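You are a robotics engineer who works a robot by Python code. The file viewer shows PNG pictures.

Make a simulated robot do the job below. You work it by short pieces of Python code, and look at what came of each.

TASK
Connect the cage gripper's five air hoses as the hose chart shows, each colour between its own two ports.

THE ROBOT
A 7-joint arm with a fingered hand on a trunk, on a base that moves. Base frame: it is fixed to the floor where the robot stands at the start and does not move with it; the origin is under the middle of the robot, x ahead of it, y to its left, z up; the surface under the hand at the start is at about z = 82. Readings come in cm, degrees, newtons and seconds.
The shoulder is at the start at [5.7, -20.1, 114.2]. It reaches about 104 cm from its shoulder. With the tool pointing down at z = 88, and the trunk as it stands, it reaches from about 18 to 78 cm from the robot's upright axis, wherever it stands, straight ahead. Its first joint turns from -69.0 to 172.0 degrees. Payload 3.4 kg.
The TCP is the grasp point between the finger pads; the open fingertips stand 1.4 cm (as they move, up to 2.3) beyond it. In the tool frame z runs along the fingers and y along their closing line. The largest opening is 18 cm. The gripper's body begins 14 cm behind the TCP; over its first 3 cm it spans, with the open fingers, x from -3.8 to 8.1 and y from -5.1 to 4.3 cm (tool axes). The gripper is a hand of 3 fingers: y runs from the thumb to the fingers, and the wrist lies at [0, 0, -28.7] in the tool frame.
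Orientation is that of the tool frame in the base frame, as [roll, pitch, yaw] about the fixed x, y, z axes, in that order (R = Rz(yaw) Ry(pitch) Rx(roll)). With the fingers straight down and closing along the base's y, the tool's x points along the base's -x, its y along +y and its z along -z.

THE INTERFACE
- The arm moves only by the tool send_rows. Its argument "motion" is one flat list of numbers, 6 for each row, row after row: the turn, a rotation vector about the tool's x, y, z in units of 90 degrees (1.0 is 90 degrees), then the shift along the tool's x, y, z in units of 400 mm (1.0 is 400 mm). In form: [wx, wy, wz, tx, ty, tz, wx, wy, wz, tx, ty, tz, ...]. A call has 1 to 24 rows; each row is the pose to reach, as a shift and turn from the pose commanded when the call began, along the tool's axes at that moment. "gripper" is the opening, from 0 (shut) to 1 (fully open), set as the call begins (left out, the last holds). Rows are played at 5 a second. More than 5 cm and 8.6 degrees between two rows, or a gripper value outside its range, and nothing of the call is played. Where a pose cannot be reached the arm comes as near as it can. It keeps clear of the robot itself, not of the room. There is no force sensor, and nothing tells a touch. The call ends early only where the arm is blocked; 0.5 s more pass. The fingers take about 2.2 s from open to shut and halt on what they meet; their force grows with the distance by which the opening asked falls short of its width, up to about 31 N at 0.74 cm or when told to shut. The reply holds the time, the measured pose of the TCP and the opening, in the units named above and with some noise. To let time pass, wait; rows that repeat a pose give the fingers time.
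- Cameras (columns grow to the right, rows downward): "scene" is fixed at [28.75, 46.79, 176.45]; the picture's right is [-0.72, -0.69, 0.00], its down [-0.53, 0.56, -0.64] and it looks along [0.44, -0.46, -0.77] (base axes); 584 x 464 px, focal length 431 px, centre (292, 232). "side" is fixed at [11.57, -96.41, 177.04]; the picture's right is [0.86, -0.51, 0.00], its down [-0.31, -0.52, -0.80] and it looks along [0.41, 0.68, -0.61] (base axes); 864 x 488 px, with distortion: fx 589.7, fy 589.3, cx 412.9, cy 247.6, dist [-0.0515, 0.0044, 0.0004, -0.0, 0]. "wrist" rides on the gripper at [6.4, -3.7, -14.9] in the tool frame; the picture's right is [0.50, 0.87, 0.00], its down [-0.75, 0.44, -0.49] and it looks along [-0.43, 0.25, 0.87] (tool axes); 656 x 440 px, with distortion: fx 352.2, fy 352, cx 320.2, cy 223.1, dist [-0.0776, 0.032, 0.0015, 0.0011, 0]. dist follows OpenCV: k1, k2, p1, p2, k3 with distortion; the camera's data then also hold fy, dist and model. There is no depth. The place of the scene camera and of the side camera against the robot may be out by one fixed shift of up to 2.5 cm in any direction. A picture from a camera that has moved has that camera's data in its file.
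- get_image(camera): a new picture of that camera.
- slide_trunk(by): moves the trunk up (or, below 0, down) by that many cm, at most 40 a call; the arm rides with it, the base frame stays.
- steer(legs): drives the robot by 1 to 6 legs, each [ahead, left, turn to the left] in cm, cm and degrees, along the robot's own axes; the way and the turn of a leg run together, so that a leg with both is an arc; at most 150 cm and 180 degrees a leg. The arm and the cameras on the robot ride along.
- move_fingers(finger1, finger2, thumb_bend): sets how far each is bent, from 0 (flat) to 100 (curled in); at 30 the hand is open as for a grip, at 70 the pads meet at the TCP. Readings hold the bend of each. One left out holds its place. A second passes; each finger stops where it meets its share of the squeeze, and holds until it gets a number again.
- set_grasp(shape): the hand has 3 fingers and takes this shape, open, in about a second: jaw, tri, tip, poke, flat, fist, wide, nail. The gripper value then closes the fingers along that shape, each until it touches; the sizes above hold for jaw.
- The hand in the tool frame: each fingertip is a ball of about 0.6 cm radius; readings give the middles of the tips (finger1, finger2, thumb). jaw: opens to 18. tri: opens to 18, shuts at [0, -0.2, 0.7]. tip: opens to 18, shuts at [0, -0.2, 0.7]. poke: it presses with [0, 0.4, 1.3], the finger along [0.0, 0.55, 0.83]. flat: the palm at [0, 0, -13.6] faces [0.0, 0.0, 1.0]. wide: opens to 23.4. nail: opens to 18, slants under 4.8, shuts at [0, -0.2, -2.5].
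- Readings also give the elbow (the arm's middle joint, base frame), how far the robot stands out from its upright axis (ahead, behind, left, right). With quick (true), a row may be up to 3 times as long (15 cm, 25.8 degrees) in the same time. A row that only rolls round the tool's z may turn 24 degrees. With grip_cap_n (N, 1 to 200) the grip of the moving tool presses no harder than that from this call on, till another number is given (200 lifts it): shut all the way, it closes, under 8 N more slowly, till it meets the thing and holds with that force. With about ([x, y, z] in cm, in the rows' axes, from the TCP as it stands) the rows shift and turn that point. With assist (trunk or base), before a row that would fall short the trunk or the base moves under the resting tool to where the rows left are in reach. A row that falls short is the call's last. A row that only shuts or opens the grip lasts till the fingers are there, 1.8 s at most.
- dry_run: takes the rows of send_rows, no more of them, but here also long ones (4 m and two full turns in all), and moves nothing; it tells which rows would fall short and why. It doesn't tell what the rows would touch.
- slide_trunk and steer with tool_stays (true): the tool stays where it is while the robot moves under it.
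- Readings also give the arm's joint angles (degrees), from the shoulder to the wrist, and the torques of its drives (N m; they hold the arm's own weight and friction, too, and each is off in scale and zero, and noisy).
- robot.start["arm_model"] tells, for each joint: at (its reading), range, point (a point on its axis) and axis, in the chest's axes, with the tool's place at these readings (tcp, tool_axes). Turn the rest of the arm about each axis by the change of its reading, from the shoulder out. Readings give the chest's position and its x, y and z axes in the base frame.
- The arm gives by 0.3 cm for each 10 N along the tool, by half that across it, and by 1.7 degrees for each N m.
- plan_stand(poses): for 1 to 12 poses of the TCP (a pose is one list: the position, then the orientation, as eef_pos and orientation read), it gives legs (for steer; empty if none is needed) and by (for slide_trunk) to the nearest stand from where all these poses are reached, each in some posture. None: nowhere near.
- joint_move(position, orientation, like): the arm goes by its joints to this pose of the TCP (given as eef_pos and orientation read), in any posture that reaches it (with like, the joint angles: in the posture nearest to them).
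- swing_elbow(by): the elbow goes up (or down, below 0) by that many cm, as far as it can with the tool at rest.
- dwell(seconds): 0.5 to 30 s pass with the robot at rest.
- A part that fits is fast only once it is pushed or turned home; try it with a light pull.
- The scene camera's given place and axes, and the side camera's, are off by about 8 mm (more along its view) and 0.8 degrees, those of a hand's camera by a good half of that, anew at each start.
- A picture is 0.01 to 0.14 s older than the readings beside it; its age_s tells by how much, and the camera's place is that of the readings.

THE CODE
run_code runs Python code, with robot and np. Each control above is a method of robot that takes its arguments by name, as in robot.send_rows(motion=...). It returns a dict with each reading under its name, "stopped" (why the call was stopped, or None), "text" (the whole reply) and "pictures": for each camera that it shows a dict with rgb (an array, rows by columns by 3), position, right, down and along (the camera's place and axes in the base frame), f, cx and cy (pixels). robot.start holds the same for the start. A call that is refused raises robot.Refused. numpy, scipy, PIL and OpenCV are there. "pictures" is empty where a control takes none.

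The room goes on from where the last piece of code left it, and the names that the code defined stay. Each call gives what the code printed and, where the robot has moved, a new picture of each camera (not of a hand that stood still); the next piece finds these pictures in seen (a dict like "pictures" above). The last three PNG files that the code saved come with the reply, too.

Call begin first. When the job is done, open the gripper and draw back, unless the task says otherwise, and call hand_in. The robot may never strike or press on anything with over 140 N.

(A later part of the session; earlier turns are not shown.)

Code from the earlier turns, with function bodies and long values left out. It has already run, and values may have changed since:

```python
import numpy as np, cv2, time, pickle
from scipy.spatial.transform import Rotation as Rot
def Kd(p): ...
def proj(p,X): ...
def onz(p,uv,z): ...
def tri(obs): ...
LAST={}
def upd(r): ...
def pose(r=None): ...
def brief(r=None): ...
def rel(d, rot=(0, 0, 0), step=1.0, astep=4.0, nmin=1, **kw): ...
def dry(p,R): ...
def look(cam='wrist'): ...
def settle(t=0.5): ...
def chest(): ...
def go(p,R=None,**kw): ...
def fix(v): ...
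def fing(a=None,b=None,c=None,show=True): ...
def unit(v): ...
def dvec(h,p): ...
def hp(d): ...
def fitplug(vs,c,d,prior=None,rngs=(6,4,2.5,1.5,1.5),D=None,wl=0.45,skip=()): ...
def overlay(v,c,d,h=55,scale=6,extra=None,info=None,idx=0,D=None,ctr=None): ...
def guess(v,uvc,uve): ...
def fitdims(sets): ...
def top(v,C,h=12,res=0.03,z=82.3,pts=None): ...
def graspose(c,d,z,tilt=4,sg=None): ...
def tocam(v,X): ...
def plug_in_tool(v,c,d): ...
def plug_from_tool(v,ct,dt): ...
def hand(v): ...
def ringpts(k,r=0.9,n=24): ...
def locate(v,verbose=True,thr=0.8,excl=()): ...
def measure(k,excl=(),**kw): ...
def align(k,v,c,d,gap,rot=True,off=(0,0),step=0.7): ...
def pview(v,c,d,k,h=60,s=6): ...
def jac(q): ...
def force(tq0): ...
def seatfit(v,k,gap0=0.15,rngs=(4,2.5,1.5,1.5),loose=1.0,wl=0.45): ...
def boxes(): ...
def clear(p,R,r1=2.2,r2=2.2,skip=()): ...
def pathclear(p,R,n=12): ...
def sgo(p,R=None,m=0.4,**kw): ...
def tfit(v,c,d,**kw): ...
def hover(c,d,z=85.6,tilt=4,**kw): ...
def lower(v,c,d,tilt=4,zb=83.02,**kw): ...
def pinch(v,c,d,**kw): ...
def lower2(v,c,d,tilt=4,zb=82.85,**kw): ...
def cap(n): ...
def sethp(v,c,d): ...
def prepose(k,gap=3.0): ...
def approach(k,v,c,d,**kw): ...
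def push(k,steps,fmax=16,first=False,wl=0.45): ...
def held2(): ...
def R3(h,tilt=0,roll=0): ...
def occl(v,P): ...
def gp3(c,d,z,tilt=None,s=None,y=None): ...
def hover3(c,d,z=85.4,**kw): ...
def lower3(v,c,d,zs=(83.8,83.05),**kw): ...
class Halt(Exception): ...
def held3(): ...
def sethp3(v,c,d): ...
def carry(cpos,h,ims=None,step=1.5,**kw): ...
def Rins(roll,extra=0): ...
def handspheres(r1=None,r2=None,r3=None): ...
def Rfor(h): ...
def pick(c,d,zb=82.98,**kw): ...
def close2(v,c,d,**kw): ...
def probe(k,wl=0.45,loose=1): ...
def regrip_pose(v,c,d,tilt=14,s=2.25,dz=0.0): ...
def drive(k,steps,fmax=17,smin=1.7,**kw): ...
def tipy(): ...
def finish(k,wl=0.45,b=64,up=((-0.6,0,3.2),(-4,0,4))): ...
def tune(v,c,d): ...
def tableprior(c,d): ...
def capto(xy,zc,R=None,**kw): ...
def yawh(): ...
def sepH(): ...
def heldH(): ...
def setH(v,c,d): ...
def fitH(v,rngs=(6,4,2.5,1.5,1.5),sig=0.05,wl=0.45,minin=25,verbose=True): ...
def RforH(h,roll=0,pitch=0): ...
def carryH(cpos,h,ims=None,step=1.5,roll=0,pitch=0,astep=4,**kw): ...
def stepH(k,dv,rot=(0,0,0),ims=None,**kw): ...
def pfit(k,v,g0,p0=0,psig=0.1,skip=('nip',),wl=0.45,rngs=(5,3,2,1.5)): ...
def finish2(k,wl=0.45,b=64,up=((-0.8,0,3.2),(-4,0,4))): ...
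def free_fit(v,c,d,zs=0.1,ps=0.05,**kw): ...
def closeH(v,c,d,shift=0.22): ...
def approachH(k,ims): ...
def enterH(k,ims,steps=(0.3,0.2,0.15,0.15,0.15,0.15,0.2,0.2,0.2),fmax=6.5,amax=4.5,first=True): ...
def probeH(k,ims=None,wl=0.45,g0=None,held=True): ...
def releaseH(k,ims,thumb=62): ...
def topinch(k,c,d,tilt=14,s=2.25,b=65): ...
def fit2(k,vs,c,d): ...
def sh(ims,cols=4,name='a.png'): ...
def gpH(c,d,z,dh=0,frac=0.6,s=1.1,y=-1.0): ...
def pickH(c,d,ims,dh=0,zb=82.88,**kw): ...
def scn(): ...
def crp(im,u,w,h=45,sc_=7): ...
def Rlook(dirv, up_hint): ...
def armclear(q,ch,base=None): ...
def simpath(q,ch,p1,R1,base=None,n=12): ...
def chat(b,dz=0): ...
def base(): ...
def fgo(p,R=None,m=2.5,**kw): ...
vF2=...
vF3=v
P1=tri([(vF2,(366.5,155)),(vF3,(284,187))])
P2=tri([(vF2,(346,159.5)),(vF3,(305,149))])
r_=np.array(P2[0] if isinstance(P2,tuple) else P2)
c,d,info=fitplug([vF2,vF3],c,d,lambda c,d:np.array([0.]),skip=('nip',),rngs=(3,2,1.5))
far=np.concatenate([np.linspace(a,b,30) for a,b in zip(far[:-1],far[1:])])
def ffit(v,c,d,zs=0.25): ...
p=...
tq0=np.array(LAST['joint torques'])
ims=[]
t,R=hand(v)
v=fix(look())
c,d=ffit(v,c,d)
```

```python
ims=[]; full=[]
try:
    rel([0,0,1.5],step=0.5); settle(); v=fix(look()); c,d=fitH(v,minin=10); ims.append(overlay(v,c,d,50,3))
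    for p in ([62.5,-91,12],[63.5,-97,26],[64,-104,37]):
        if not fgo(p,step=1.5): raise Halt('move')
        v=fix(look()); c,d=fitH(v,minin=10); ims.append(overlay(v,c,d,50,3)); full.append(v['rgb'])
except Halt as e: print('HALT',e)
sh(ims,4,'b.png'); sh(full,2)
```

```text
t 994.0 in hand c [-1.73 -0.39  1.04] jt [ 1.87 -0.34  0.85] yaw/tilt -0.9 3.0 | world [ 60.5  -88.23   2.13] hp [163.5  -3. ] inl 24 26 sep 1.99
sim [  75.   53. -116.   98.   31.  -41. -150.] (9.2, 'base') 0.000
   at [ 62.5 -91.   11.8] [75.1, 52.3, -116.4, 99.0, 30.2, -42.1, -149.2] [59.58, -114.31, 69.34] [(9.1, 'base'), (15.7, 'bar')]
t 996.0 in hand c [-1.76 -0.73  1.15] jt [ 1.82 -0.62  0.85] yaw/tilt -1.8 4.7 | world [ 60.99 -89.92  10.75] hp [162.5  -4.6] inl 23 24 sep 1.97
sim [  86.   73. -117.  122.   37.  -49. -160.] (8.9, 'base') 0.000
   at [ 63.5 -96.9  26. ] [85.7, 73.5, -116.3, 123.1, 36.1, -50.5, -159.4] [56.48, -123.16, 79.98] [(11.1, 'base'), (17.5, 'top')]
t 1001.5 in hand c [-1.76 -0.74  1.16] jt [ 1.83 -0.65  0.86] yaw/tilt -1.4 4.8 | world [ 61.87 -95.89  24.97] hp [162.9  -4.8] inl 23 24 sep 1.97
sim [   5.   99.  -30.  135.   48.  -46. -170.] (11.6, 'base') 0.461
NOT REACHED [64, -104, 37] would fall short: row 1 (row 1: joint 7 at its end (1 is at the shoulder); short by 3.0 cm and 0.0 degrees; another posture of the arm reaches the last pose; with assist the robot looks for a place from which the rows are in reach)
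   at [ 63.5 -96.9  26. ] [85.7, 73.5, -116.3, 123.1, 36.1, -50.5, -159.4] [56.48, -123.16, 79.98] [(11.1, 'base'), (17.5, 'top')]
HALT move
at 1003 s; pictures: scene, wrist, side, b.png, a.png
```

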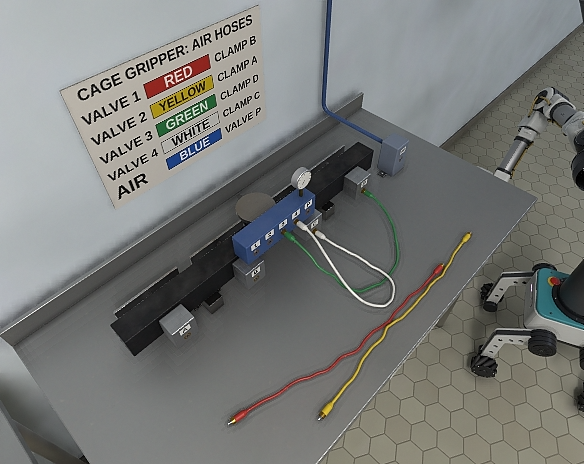

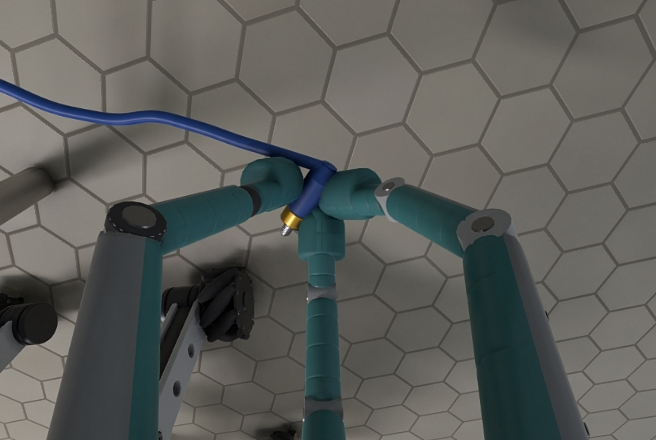

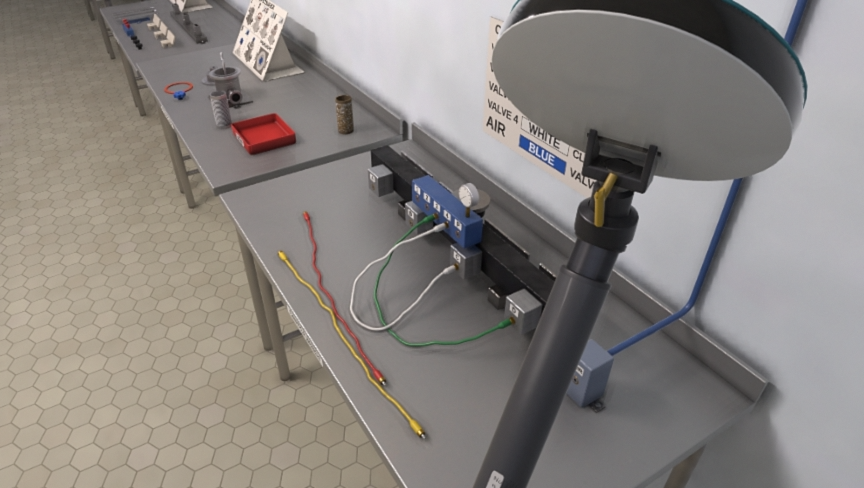

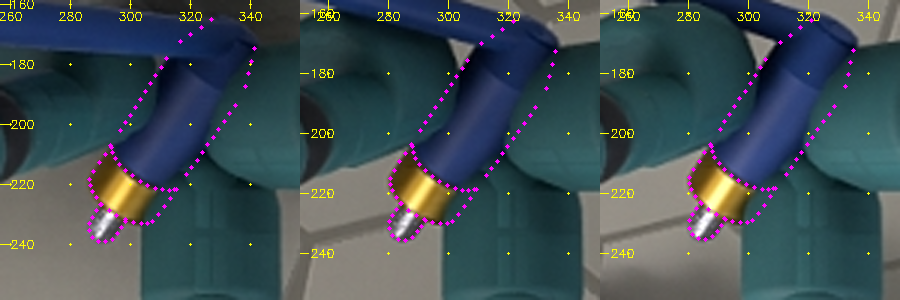

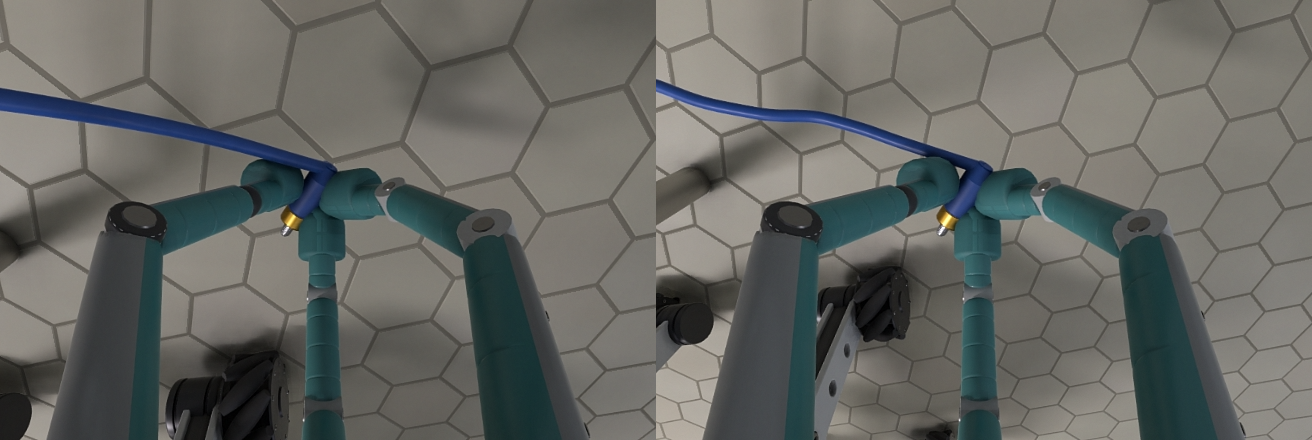

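```python
ims=[]; full=[]
try:
    if not go([64,-99,28],R3(135,0),step=1.5,astep=6): raise Halt('move')
    for by in (10,12,15):
        upd(robot.slide_trunk(by=by)); brief(); print(LAST['trunk travel left (down, up)'],LAST['elbow'])
        v=fix(look()); c,d=fitH(v,minin=10); ims.append(overlay(v,c,d,50,3)); full.append(v['rgb'])
        if LAST['stopped']: break
except Halt as e: print('HALT',e)
sh(ims,4,'b.png'); sh(full,2)
```

```text
t 1007.0 pos [63.91, -99.03, 37.95] rpy [179.6, -0.2, -44.9] w 0.6 stop None q [55.4, 72.9, -85.9, 119.3, 47.1, -58.7, -144.5]
[-10.8, 43.5] [49.97, -125.75, 87.73]
t 1007.0 in hand c [-1.7  -0.78  0.98] jt [ 1.9  -0.67  0.84] yaw/tilt -1.7 2.2 | world [ 63.24 -97.45  37.04] hp [133.4  -2.4] inl 29 31 sep 2.14
t 1009.8 pos [63.91, -99.04, 50.07] rpy [179.6, -0.3, -44.9] w 0.6 stop None q [40.3, 65.7, -74.5, 110.7, 52.3, -64.1, -152.4]
[-22.8, 31.5] [45.49, -125.47, 96.76]
t 1009.8 in hand c [-1.7  -0.78  0.99] jt [ 1.89 -0.67  0.85] yaw/tilt -1.8 2.2 | world [ 63.2  -97.4   49.08] hp [133.4  -2.5] inl 29 30 sep 2.14
t 1013.5 pos [63.98, -99.11, 65.08] rpy [179.6, -0.1, -44.9] w 0.6 stop None q [34.8, 61.5, -71.6, 104.8, 55.2, -66.7, -156.8]
[-37.8, 16.5] [43.55, -124.76, 109.74]
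t 1013.5 in hand c [-1.73 -0.76  1.05] jt [ 1.86 -0.66  0.85] yaw/tilt -1.7 3.1 | world [ 63.25 -97.46  64.01] hp [133.4  -3.2] inl 29 31 sep 2.14
at 1014 s; pictures: scene, wrist, side, b.png, a.png
```

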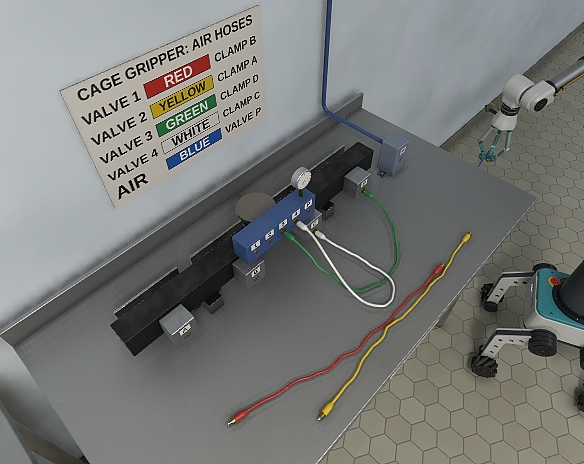

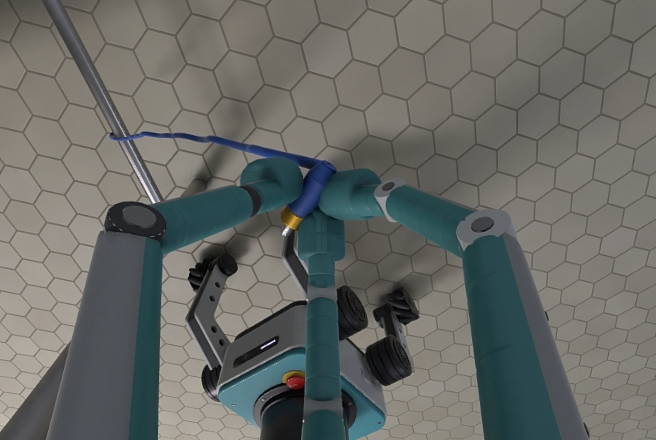

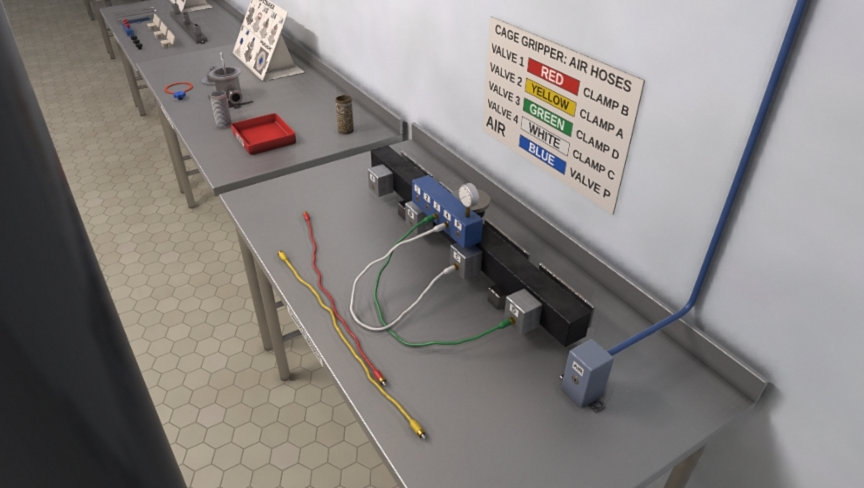

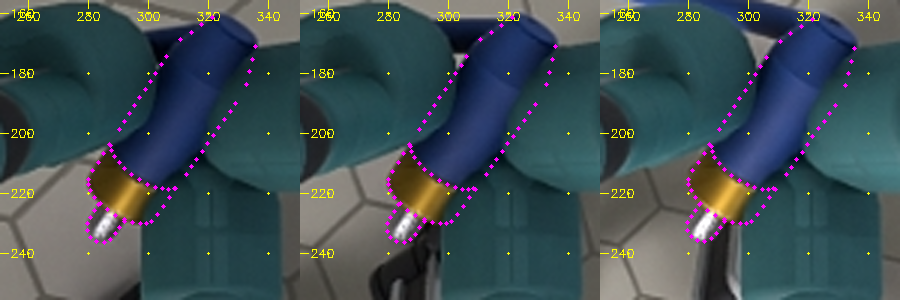

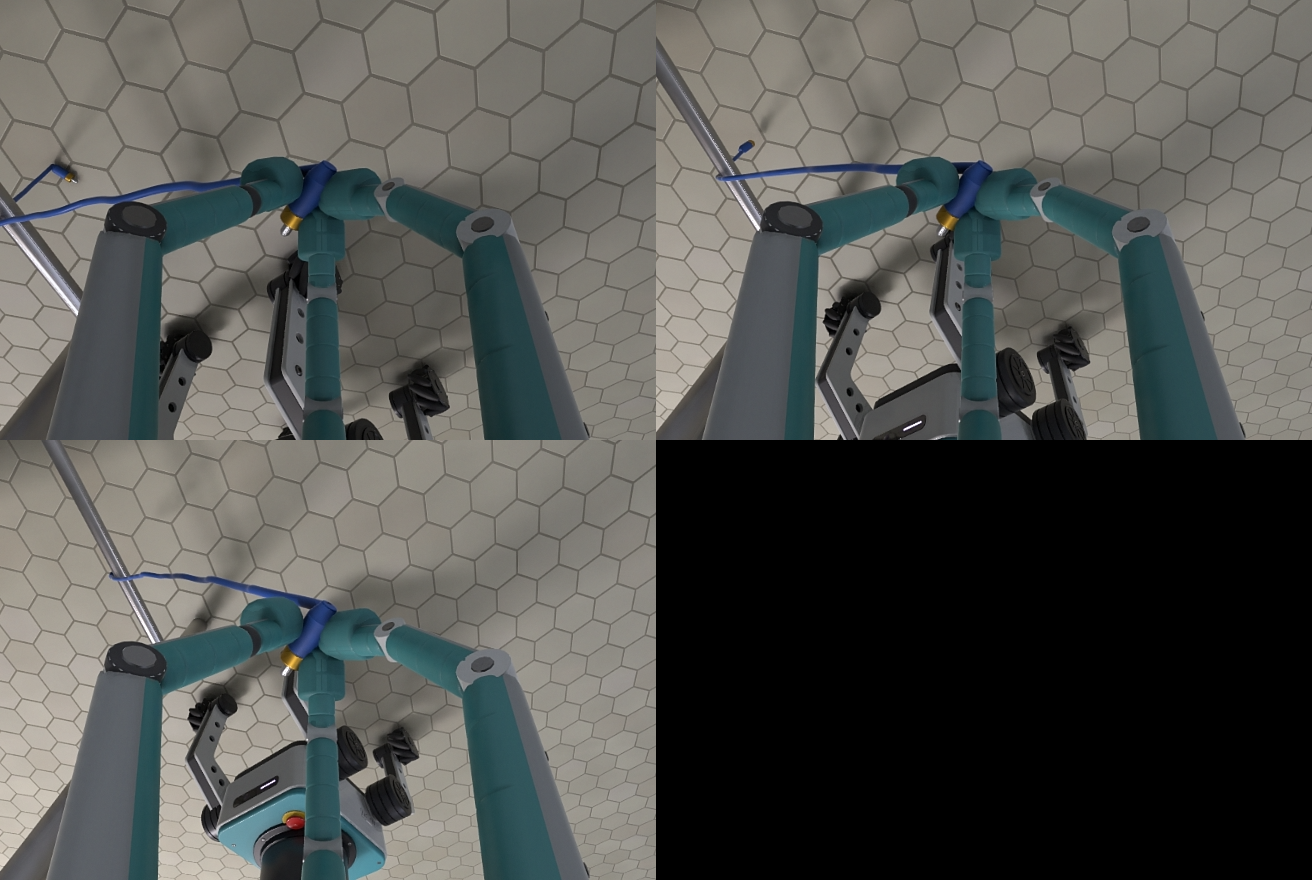

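```python
ims=[]; full=[]
try:
    for p,h in (([64,-90,76],120),([64,-86,88],95),([64,-86,104],60)):
        if not go(p,R3(h,0),step=1.5,astep=6): raise Halt('move')
        print(np.round(pose()[0],1),LAST['joint angles'],LAST['elbow'])
        v=fix(look()); c,d=fitH(v,minin=10); ims.append(overlay(v,c,d,50,3)); full.append(v['rgb'])
except Halt as e: print('HALT',e)
sh(ims,4,'b.png'); sh(full,2)
```

```text
[ 63.9 -89.9  76.1] [42.5, 57.4, -66.4, 116.2, 59.0, -84.0, -132.9] [46.28, -121.65, 110.38]
t 1017.0 in hand c [-1.71 -0.78  1.  ] jt [ 1.88 -0.66  0.85] yaw/tilt -1.9 2.4 | world [ 63.65 -88.2   75.04] hp [118.   -2.5] inl 30 31 sep 2.14
[ 64.3 -86.2  87.9] [50.9, 54.3, -58.3, 122.4, 69.3, -99.1, -103.4] [49.22, -119.44, 112.54]
t 1019.9 in hand c [-1.7  -0.79  1.  ] jt [ 1.9  -0.67  0.85] yaw/tilt -1.8 2.4 | world [ 64.78 -84.43  86.84] hp [93.5 -2.1] inl 30 31 sep 2.14
[ 63.7 -85.9 104.1] [79.6, 57.7, -66.3, 125.3, 92.6, -105.0, -61.1] [52.7, -119.2, 123.75]
t 1024.3 in hand c [-1.67 -0.78  0.88] jt [ 1.93 -0.67  0.86] yaw/tilt -1.8 0.4 | world [ 65.1  -84.85 103.16] hp [57.9 -0.4] inl 30 32 sep 2.14
at 1025 s; pictures: scene, wrist, side, b.png, a.png
```

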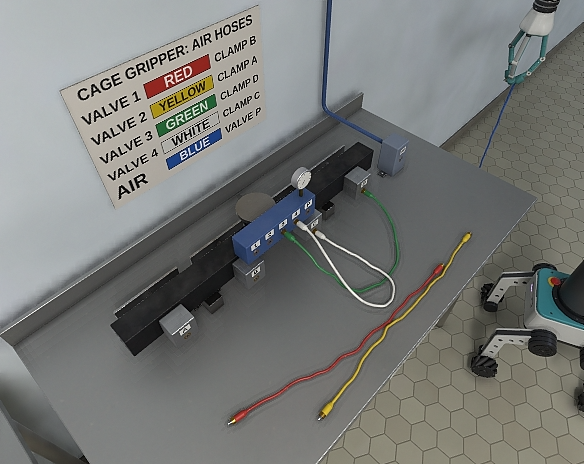

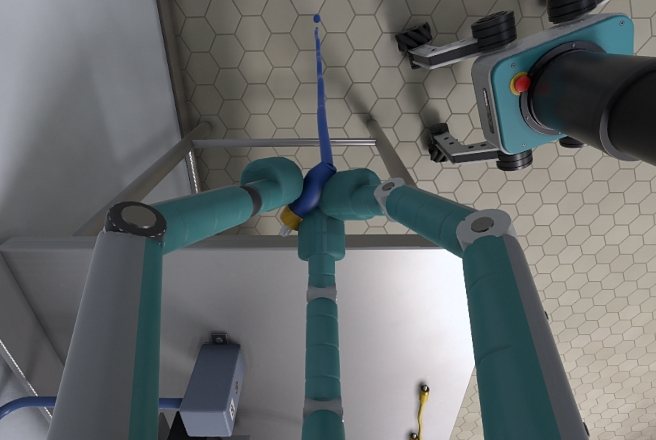

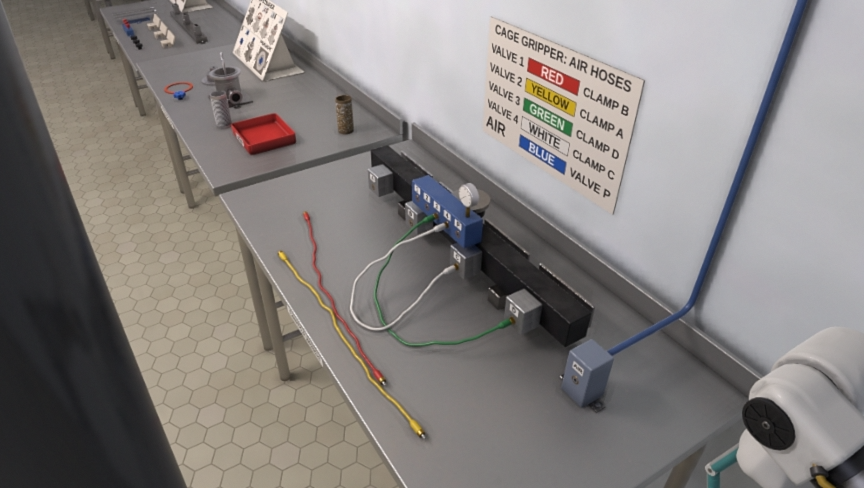

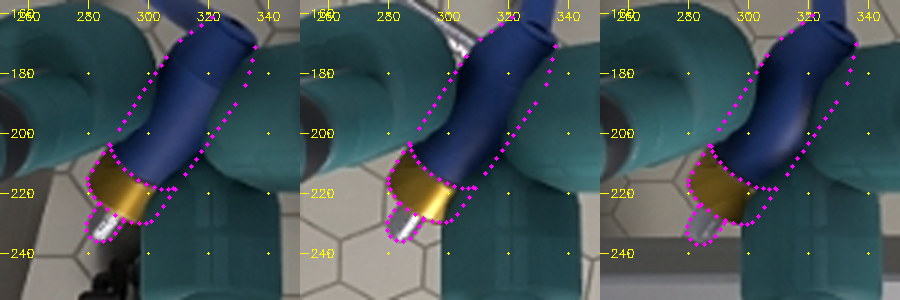

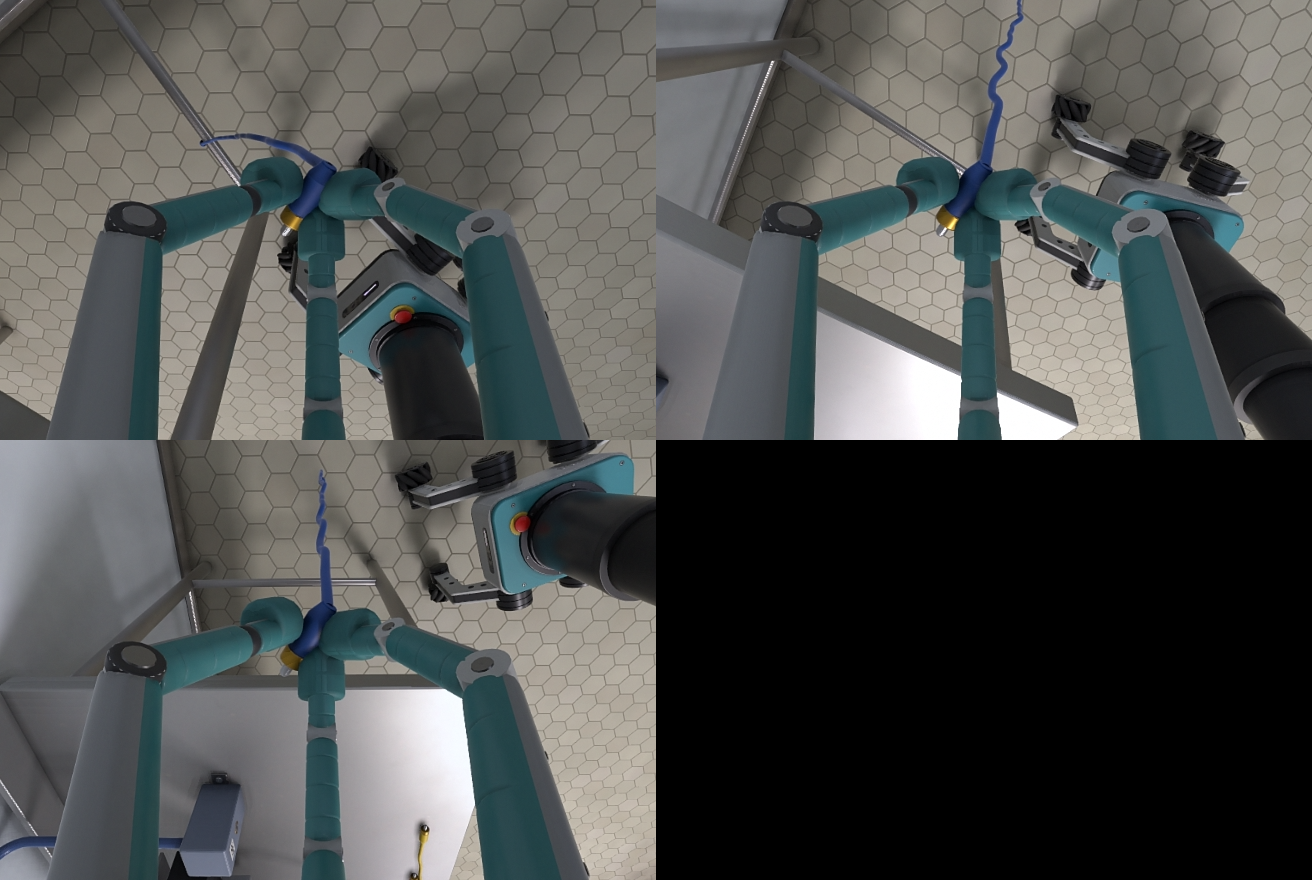

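```python
try:
    if not go([64,-86,104],R3(10,0),step=1.5,astep=6): raise Halt('move')
    upd(robot.steer(legs=[[0,0,-21.9]],tool_stays=True)); brief(); print(base(),'sep %.2f'%sepH())
    upd(robot.steer(legs=[[0,27,0]],tool_stays=True)); brief(); print(base(),'sep %.2f'%sepH())
    v=fix(look()); c,d=fitH(v,minin=10)
    upd(robot.slide_trunk(by=15)); brief(); print(LAST['trunk travel left (down, up)'],chest())
    for tl in (0,20,40,55):
        print(tl,dry([66,-84,150],R3(0,tl)).split('\n')[0])
except Halt as e: print('HALT',e)
```

```text
t 1035.9 pos [64.08, -86.34, 104.02] rpy [-179.8, 0.1, -170.3] w 0.6 stop None q [84.3, 28.6, -72.3, 109.0, 88.3, -105.7, -20.8]
[  9.66 -81.4   -0.1 ] sep 2.14
t 1042.6 pos [64.08, -86.38, 103.98] rpy [-180.0, 0.2, -170.1] w 0.6 stop None q [81.0, 59.2, -67.1, 111.9, 89.7, -104.9, -48.5]
[  9.74 -54.33  -0.2 ] sep 2.14
t 1042.6 in hand c [-1.67 -0.79  0.88] jt [ 1.93 -0.67  0.87] yaw/tilt -1.8 0.2 | world [ 65.8  -86.85 103.13] hp [8.1 0. ] inl 31 34 sep 2.14
t 1046.4 pos [64.0, -86.27, 118.85] rpy [-179.9, 0.1, -170.1] w 0.6 stop None q [67.9, 54.2, -51.5, 110.4, 84.0, -113.3, -49.6]
[-52.3, 1.9] (array([ 10.24, -55.24, 141.46]), array([[ 1.   ,  0.003,  0.003],
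       [-0.003,  1.   , -0.005],
       [-0.003,  0.005,  1.   ]]))
0 every row is in reach
20 every row is in reach
40 every row is in reach
55 every row is in reach
at 1048 s; pictures: scene, wrist, side
```

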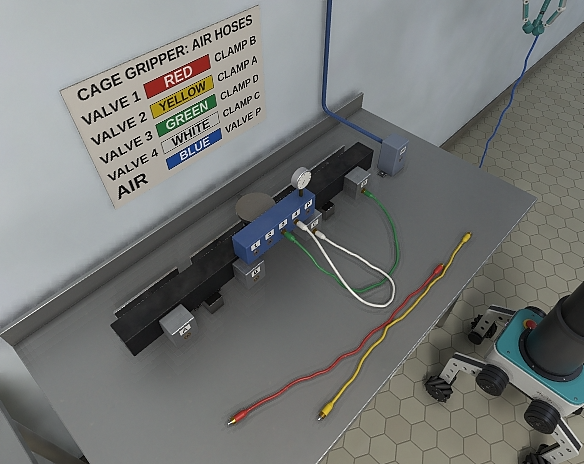

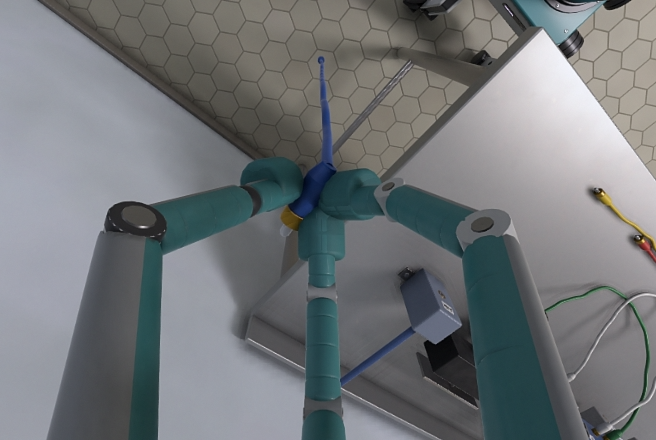

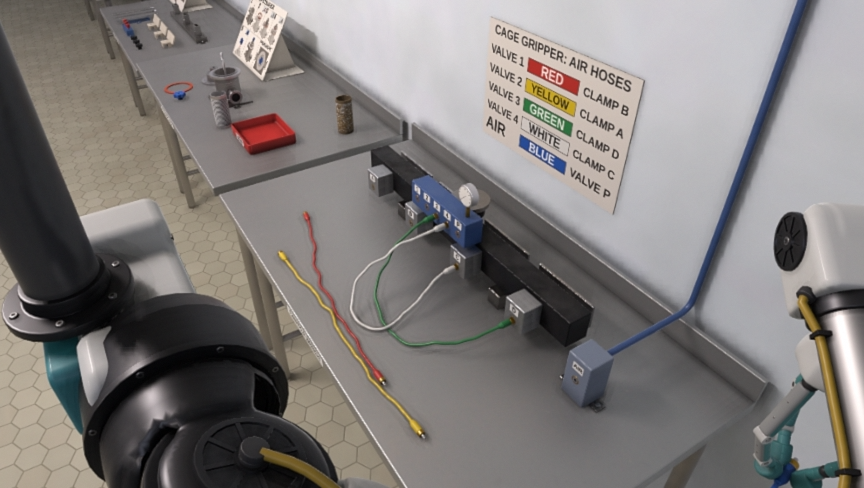

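```python
try:
    for p,tl in (([64,-85,138],18),([62,-84,158],35)):
        if not go(p,R3(0,tl),step=1.5,astep=4): raise Halt('move')
        print(np.round(pose()[0],1),LAST['joint angles'],LAST['elbow'],'sep %.2f'%sepH())
    settle(2); v=fix(look()); c,d=fitH(v,minin=10)
    print(dry([52,-84,160],R3(0,30)).split('\n')[0])
except Halt as e: print('HALT',e)
```

```text
[ 64.1 -85.2 138.2] [98.1, 60.3, -63.2, 117.2, 93.8, -108.4, -34.1] [32.88, -106.79, 146.73] sep 2.14
[ 61.9 -83.9 157.9] [128.1, 57.1, -72.6, 111.7, 99.1, -107.9, -34.0] [29.37, -105.16, 157.0] sep 2.14
t 1057.9 in hand c [-1.67 -0.8   0.87] jt [ 1.92 -0.66  0.86] yaw/tilt -2.1 0.1 | world [ 63.78 -84.67 158.25] hp [-2.7 34.8] inl 30 33 sep 2.14
every row is in reach
at 1058 s; pictures: scene, wrist, side
```

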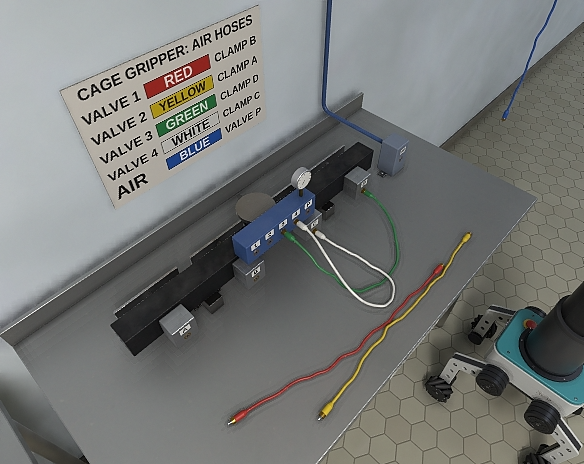

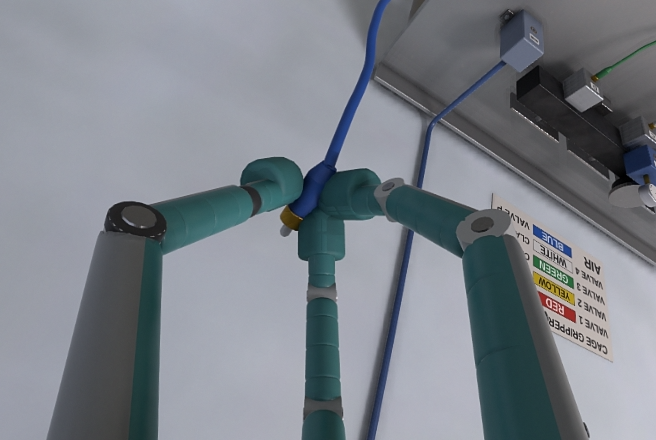

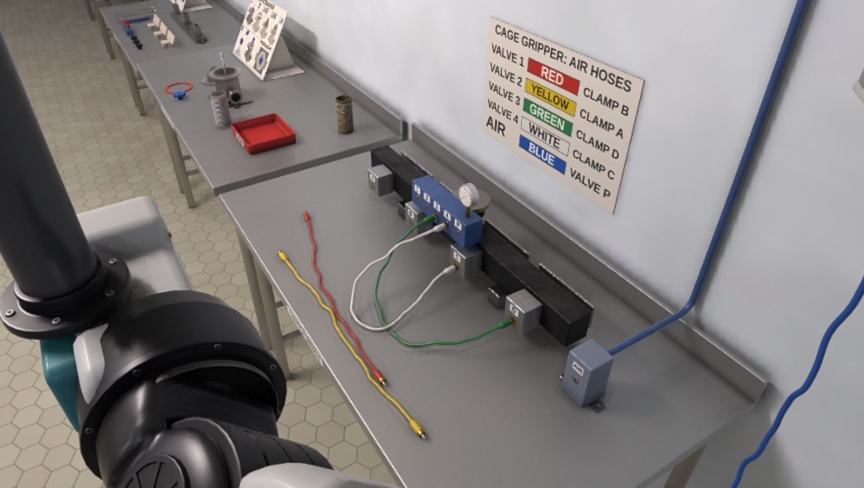

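```python
s=robot.get_image(camera='scene')['pictures']['scene']
print([(z,np.round(onz(s,(504,120),z)[:2],1).tolist()) for z in (88,92,96,100)])
try:
    if not go([59,-45,160],R3(0,35),step=1.5,astep=4): raise Halt('move')
    print(np.round(pose()[0],1),LAST['joint angles'],LAST['elbow'],'sep %.2f'%sepH())
    upd(robot.steer(legs=[[0,52,0]],tool_stays=True)); brief(); print(base(),'sep %.2f'%sepH())
    v=fix(look()); c,d=fitH(v,minin=10)
    print(dry([59,18,160],R3(0,35)).split('\n')[0])
except Halt as e: print('HALT',e)
```

```text
[(88, [61.3, -90.9]), (92, [59.9, -84.6]), (96, [58.4, -78.4]), (100, [56.9, -72.2])]
[ 59.1 -44.9 160. ] [139.3, 10.7, -81.5, 94.7, 105.3, -99.6, -3.6] [36.41, -78.8, 170.8] sep 2.14
t 1077.0 pos [59.1, -45.25, 159.88] rpy [180.0, 34.6, 180.0] w 0.6 stop None q [136.6, 67.2, -78.7, 104.0, 100.2, -110.3, -51.3]
[10.07 -2.9  -0.3 ] sep 2.14
t 1077.0 in hand c [-1.68 -0.8   0.86] jt [ 1.92 -0.66  0.85] yaw/tilt -2.2 0.1 | world [ 61.01 -45.89 160.26] hp [-2.5 34.6] inl 28 30 sep 2.14
every row is in reach
at 1078 s; pictures: scene, wrist, side
```

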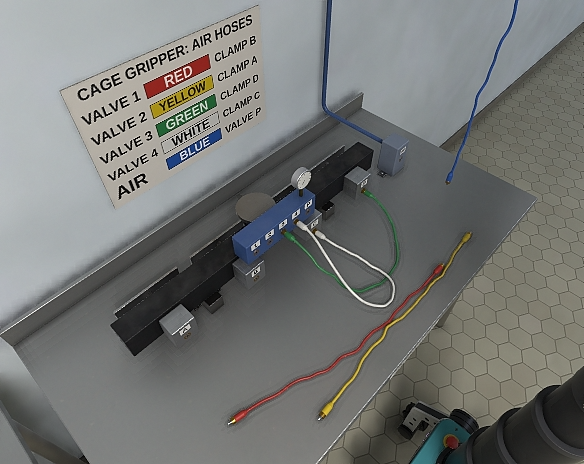

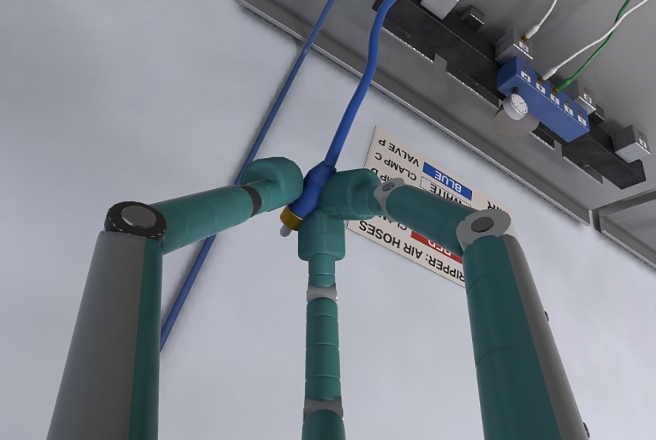

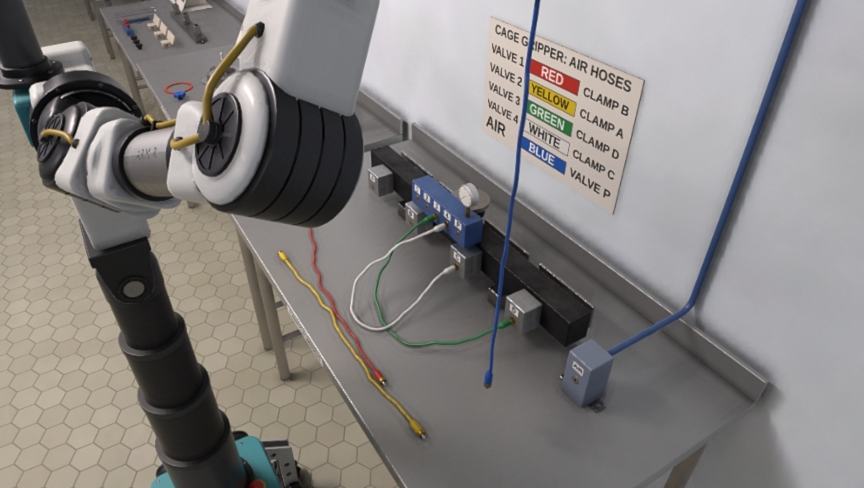

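```python
full=[]
try:
    if not go([59,-5,162],R3(0,35),step=1.5,astep=4): raise Halt('move')
    print(np.round(pose()[0],1),LAST['joint angles'],LAST['elbow'],'sep %.2f'%sepH()); full.append(scn())
    upd(robot.steer(legs=[[0,12,0]],tool_stays=True)); brief(); print(base(),'sep %.2f'%sepH())
    if not go([60,21,160],R3(0,35),step=1.2,astep=4): raise Halt('move')
    print(np.round(pose()[0],1),LAST['joint angles'],LAST['elbow'],'sep %.2f'%sepH()); settle(2); full.append(scn())
    if not go([60,21,150],R3(0,30),step=1.2,astep=4): raise Halt('move')
    settle(2); full.append(scn())
except Halt as e: print('HALT',e)
sh(full,2)
```

```text
[ 59.1  -5.1 162. ] [141.4, 26.2, -81.6, 103.1, 108.3, -101.1, -10.4] [33.96, -36.93, 170.45] sep 2.14
t 1091.4 pos [59.07, -5.0, 161.98] rpy [-179.8, 35.0, -179.6] w 0.6 stop None q [141.3, 41.1, -81.4, 108.8, 108.4, -103.9, -19.6]
[ 9.92  9.01 -0.5 ] sep 2.14
[ 60.   20.8 160. ] [140.6, 7.7, -83.4, 91.3, 105.8, -98.0, -4.9] [36.27, -13.28, 171.95] sep 2.14
at 1105 s; pictures: scene, wrist, side, a.png
```

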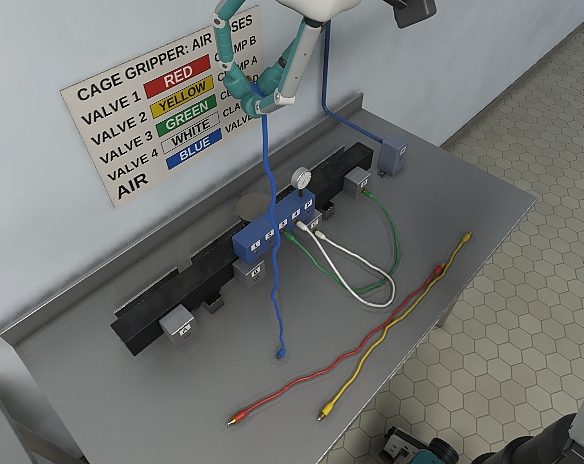

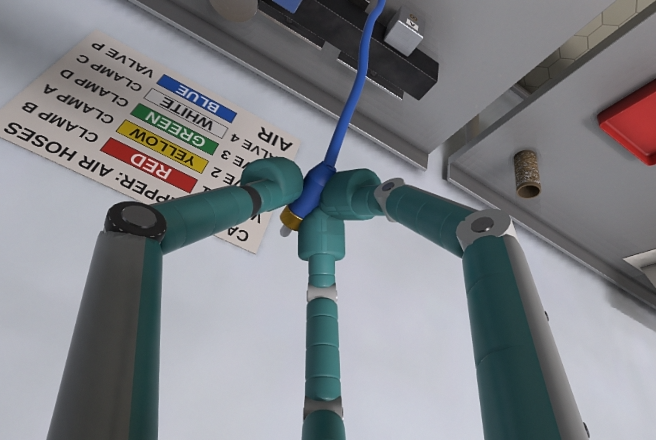

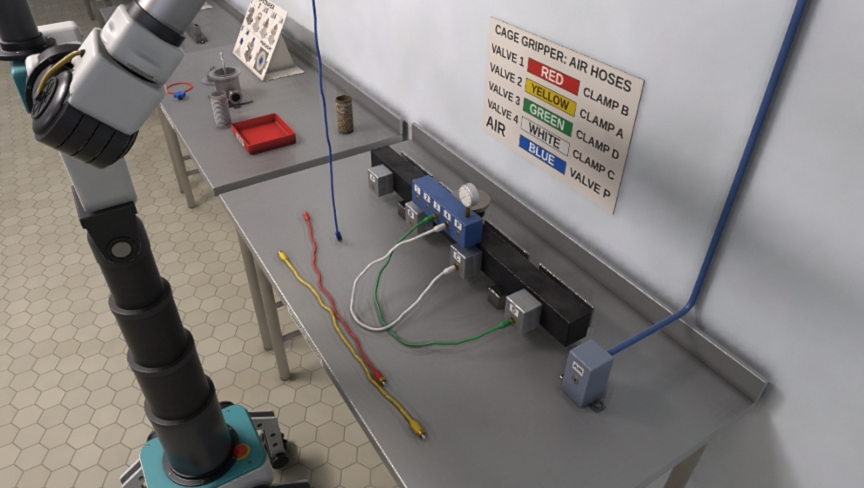

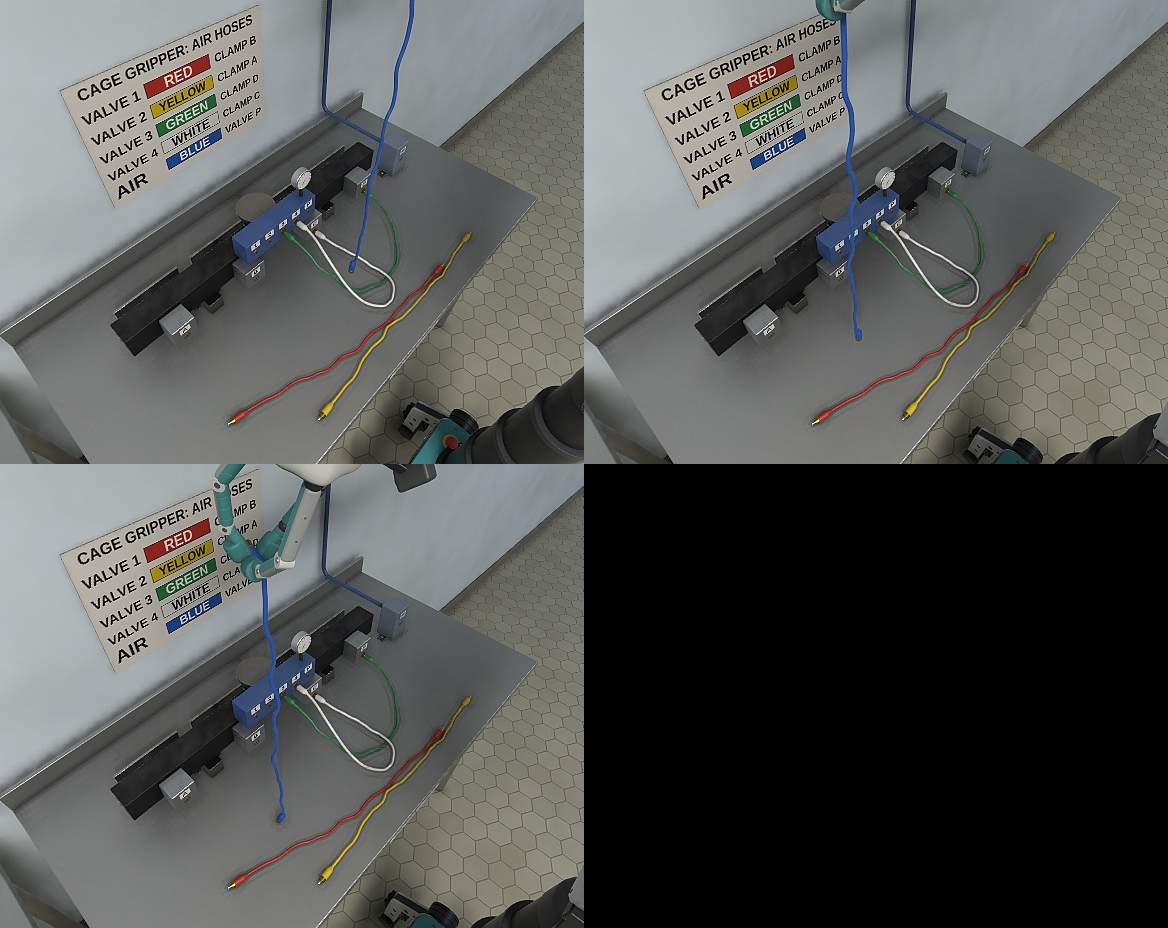

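```python
full=[]
try:
    for p,h,tl in (([59,13,144],-15,25),([58,1,135],-35,15)):
        if not go(p,R3(h,tl),step=1.5,astep=5): raise Halt('move')
        print(np.round(pose()[0],1),LAST['joint angles'],LAST['elbow'],'sep %.2f'%sepH()); full.append(scn())
    upd(robot.steer(legs=[[0,-17,0]],tool_stays=True)); brief(); print(base(),'sep %.2f'%sepH())
    if not go([57,-13,124],R3(-55,12),step=1.5,astep=5): raise Halt('move')
    upd(robot.slide_trunk(by=-14,tool_stays=True)); brief(); full.append(scn())
    if not go([58,-29,107],R3(-70,10),step=1.5,astep=5): raise Halt('move')
    print(np.round(pose()[0],1),LAST['joint angles'],LAST['elbow'],'sep %.2f'%sepH()); full.append(scn())
except Halt as e: print('HALT',e)
sh(full,2)
```

```text
[ 58.9  12.9 144.1] [132.6, 17.4, -90.8, 111.1, 108.4, -94.5, 16.3] [39.63, -19.42, 167.18] sep 2.14
[ 58.1   1.  135. ] [128.2, 32.1, -98.3, 120.8, 110.7, -92.8, 29.9] [39.25, -28.6, 162.84] sep 2.14
t 1115.3 pos [58.1, 1.56, 134.95] rpy [179.8, 15.4, 144.8] w 0.6 stop None q [126.4, 7.9, -95.6, 103.6, 112.6, -91.2, 37.1]
[ 9.94 -7.64 -0.6 ] sep 1.97
t 1121.9 pos [57.06, -13.4, 124.03] rpy [179.9, 12.2, 125.2] w 0.59 stop None q [132.8, 26.3, -98.0, 113.0, 120.1, -95.5, 47.1]
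[ 57.9 -28.9 106.8] [123.0, 47.9, -113.8, 128.0, 101.2, -86.5, 54.5] [36.73, -54.6, 141.17] sep 1.97
at 1126 s; pictures: scene, wrist, side, a.png
```

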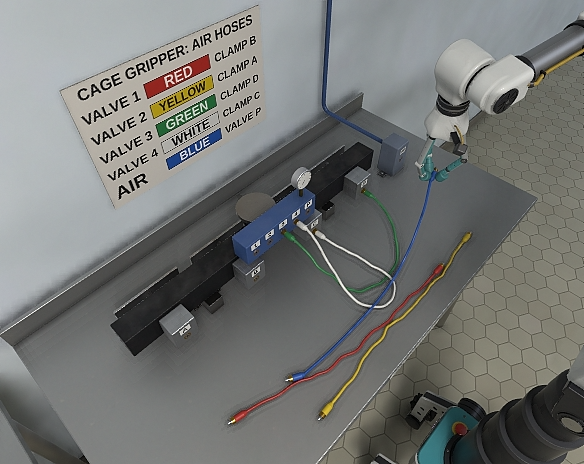

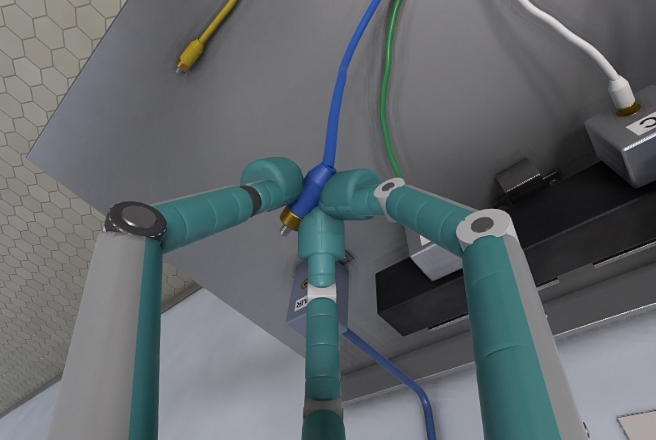

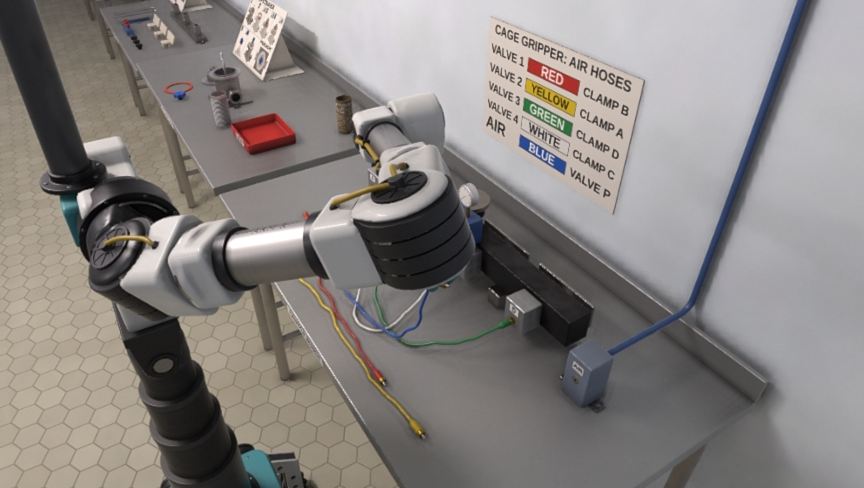

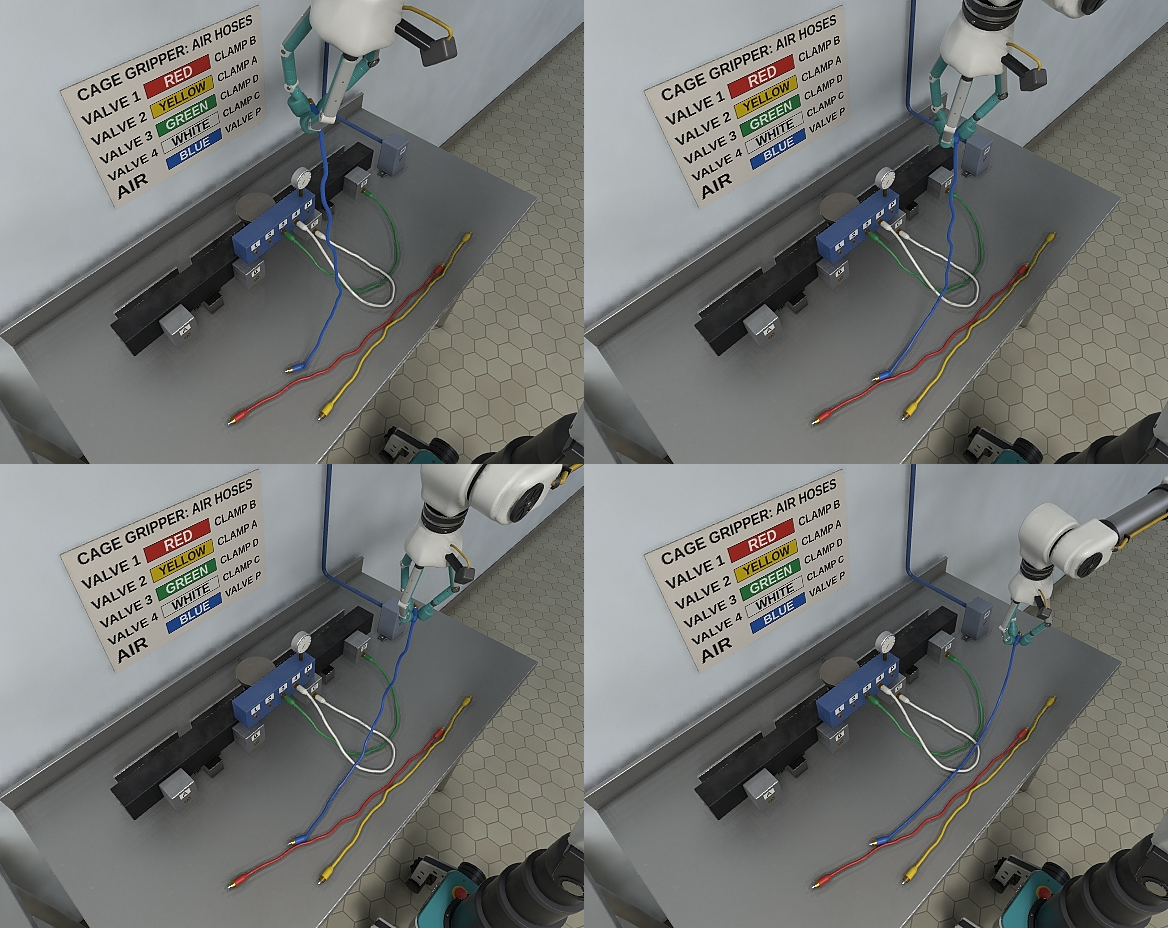

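```python
full=[]; ims=[]
try:
    upd(robot.swing_elbow(by=-14)); brief()
    v=fix(look()); c,d=fitH(v,minin=10)
    v,c,d=carryH([62,-43,94],-70,ims,minin=10); full.append(scn())
    v,c,d=carryH([65,-50,86],-65,ims,minin=10); full.append(scn())
    tq0=np.array(LAST['joint torques'])
    v,c,d=carryH([65.5,-50.5,83.7],-65,ims,step=0.8,minin=10)
    rel([0,0,83.0-c[2]],step=0.3); settle(); print(force(tq0)[:3],LAST['fingertips'])
    fing(69,69,65); fing(69,69,60); settle()
    rel([0,0,3.5],step=0.8); settle(); v=fix(look()); full.append(scn())
except Halt as e: print('HALT',e)
sh(full,2); print(base(),LAST['joint angles'])
```

```text
t 1128.5 pos [57.92, -28.88, 106.74] rpy [-179.8, 9.7, 109.8] w 0.59 stop None q [89.1, 50.4, -76.0, 128.2, 91.4, -109.1, 56.8]
t 1128.5 in hand c [-1.72 -0.78  0.95] jt [ 1.88 -0.65  0.86] yaw/tilt -2.1 1.4 | world [ 57.93 -30.92 106.18] hp [-72.3   8.3] inl 28 29 sep 1.93
t 1131.6 in hand c [-1.7  -0.79  0.92] jt [ 1.9  -0.64  0.86] yaw/tilt -2.4 1.0 | world [ 62.12 -43.1   94.1 ] hp [-70.3   0.6] inl 27 28 sep 1.93
t 1134.2 in hand c [-1.71 -0.77  0.97] jt [ 1.88 -0.65  0.86] yaw/tilt -2.0 1.7 | world [ 65.16 -49.88  86.08] hp [-64.5  -0.9] inl 28 29 sep 1.93
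t 1135.5 in hand c [-1.71 -0.78  0.96] jt [ 1.89 -0.64  0.86] yaw/tilt -2.1 1.5 | world [ 65.62 -50.55  83.71] hp [-64.7   0.1] inl 29 30 sep 1.93
[ 0.115 -0.207 -0.438] [[0.38, 0.44, 0.62], [-0.52, 0.28, 0.69], [0.01, -1.57, 0.95]]
(69, 69, 65) [[0.73, 0.5, 0.71], [-0.81, 0.51, 0.71], [0.0, -1.92, 0.79]] [69.0, 69.0, 65.0] None
(69, 69, 60) [[0.71, 0.35, 0.7], [-0.72, 0.39, 0.73], [0.0, -2.95, 0.69]] [69.0, 69.0, 60.0] None
[ 9.94 -7.65 -0.6 ] [73.3, 64.0, -84.3, 102.0, 78.2, -82.0, 10.9]
at 1142 s; pictures: scene, wrist, side, a.png
```

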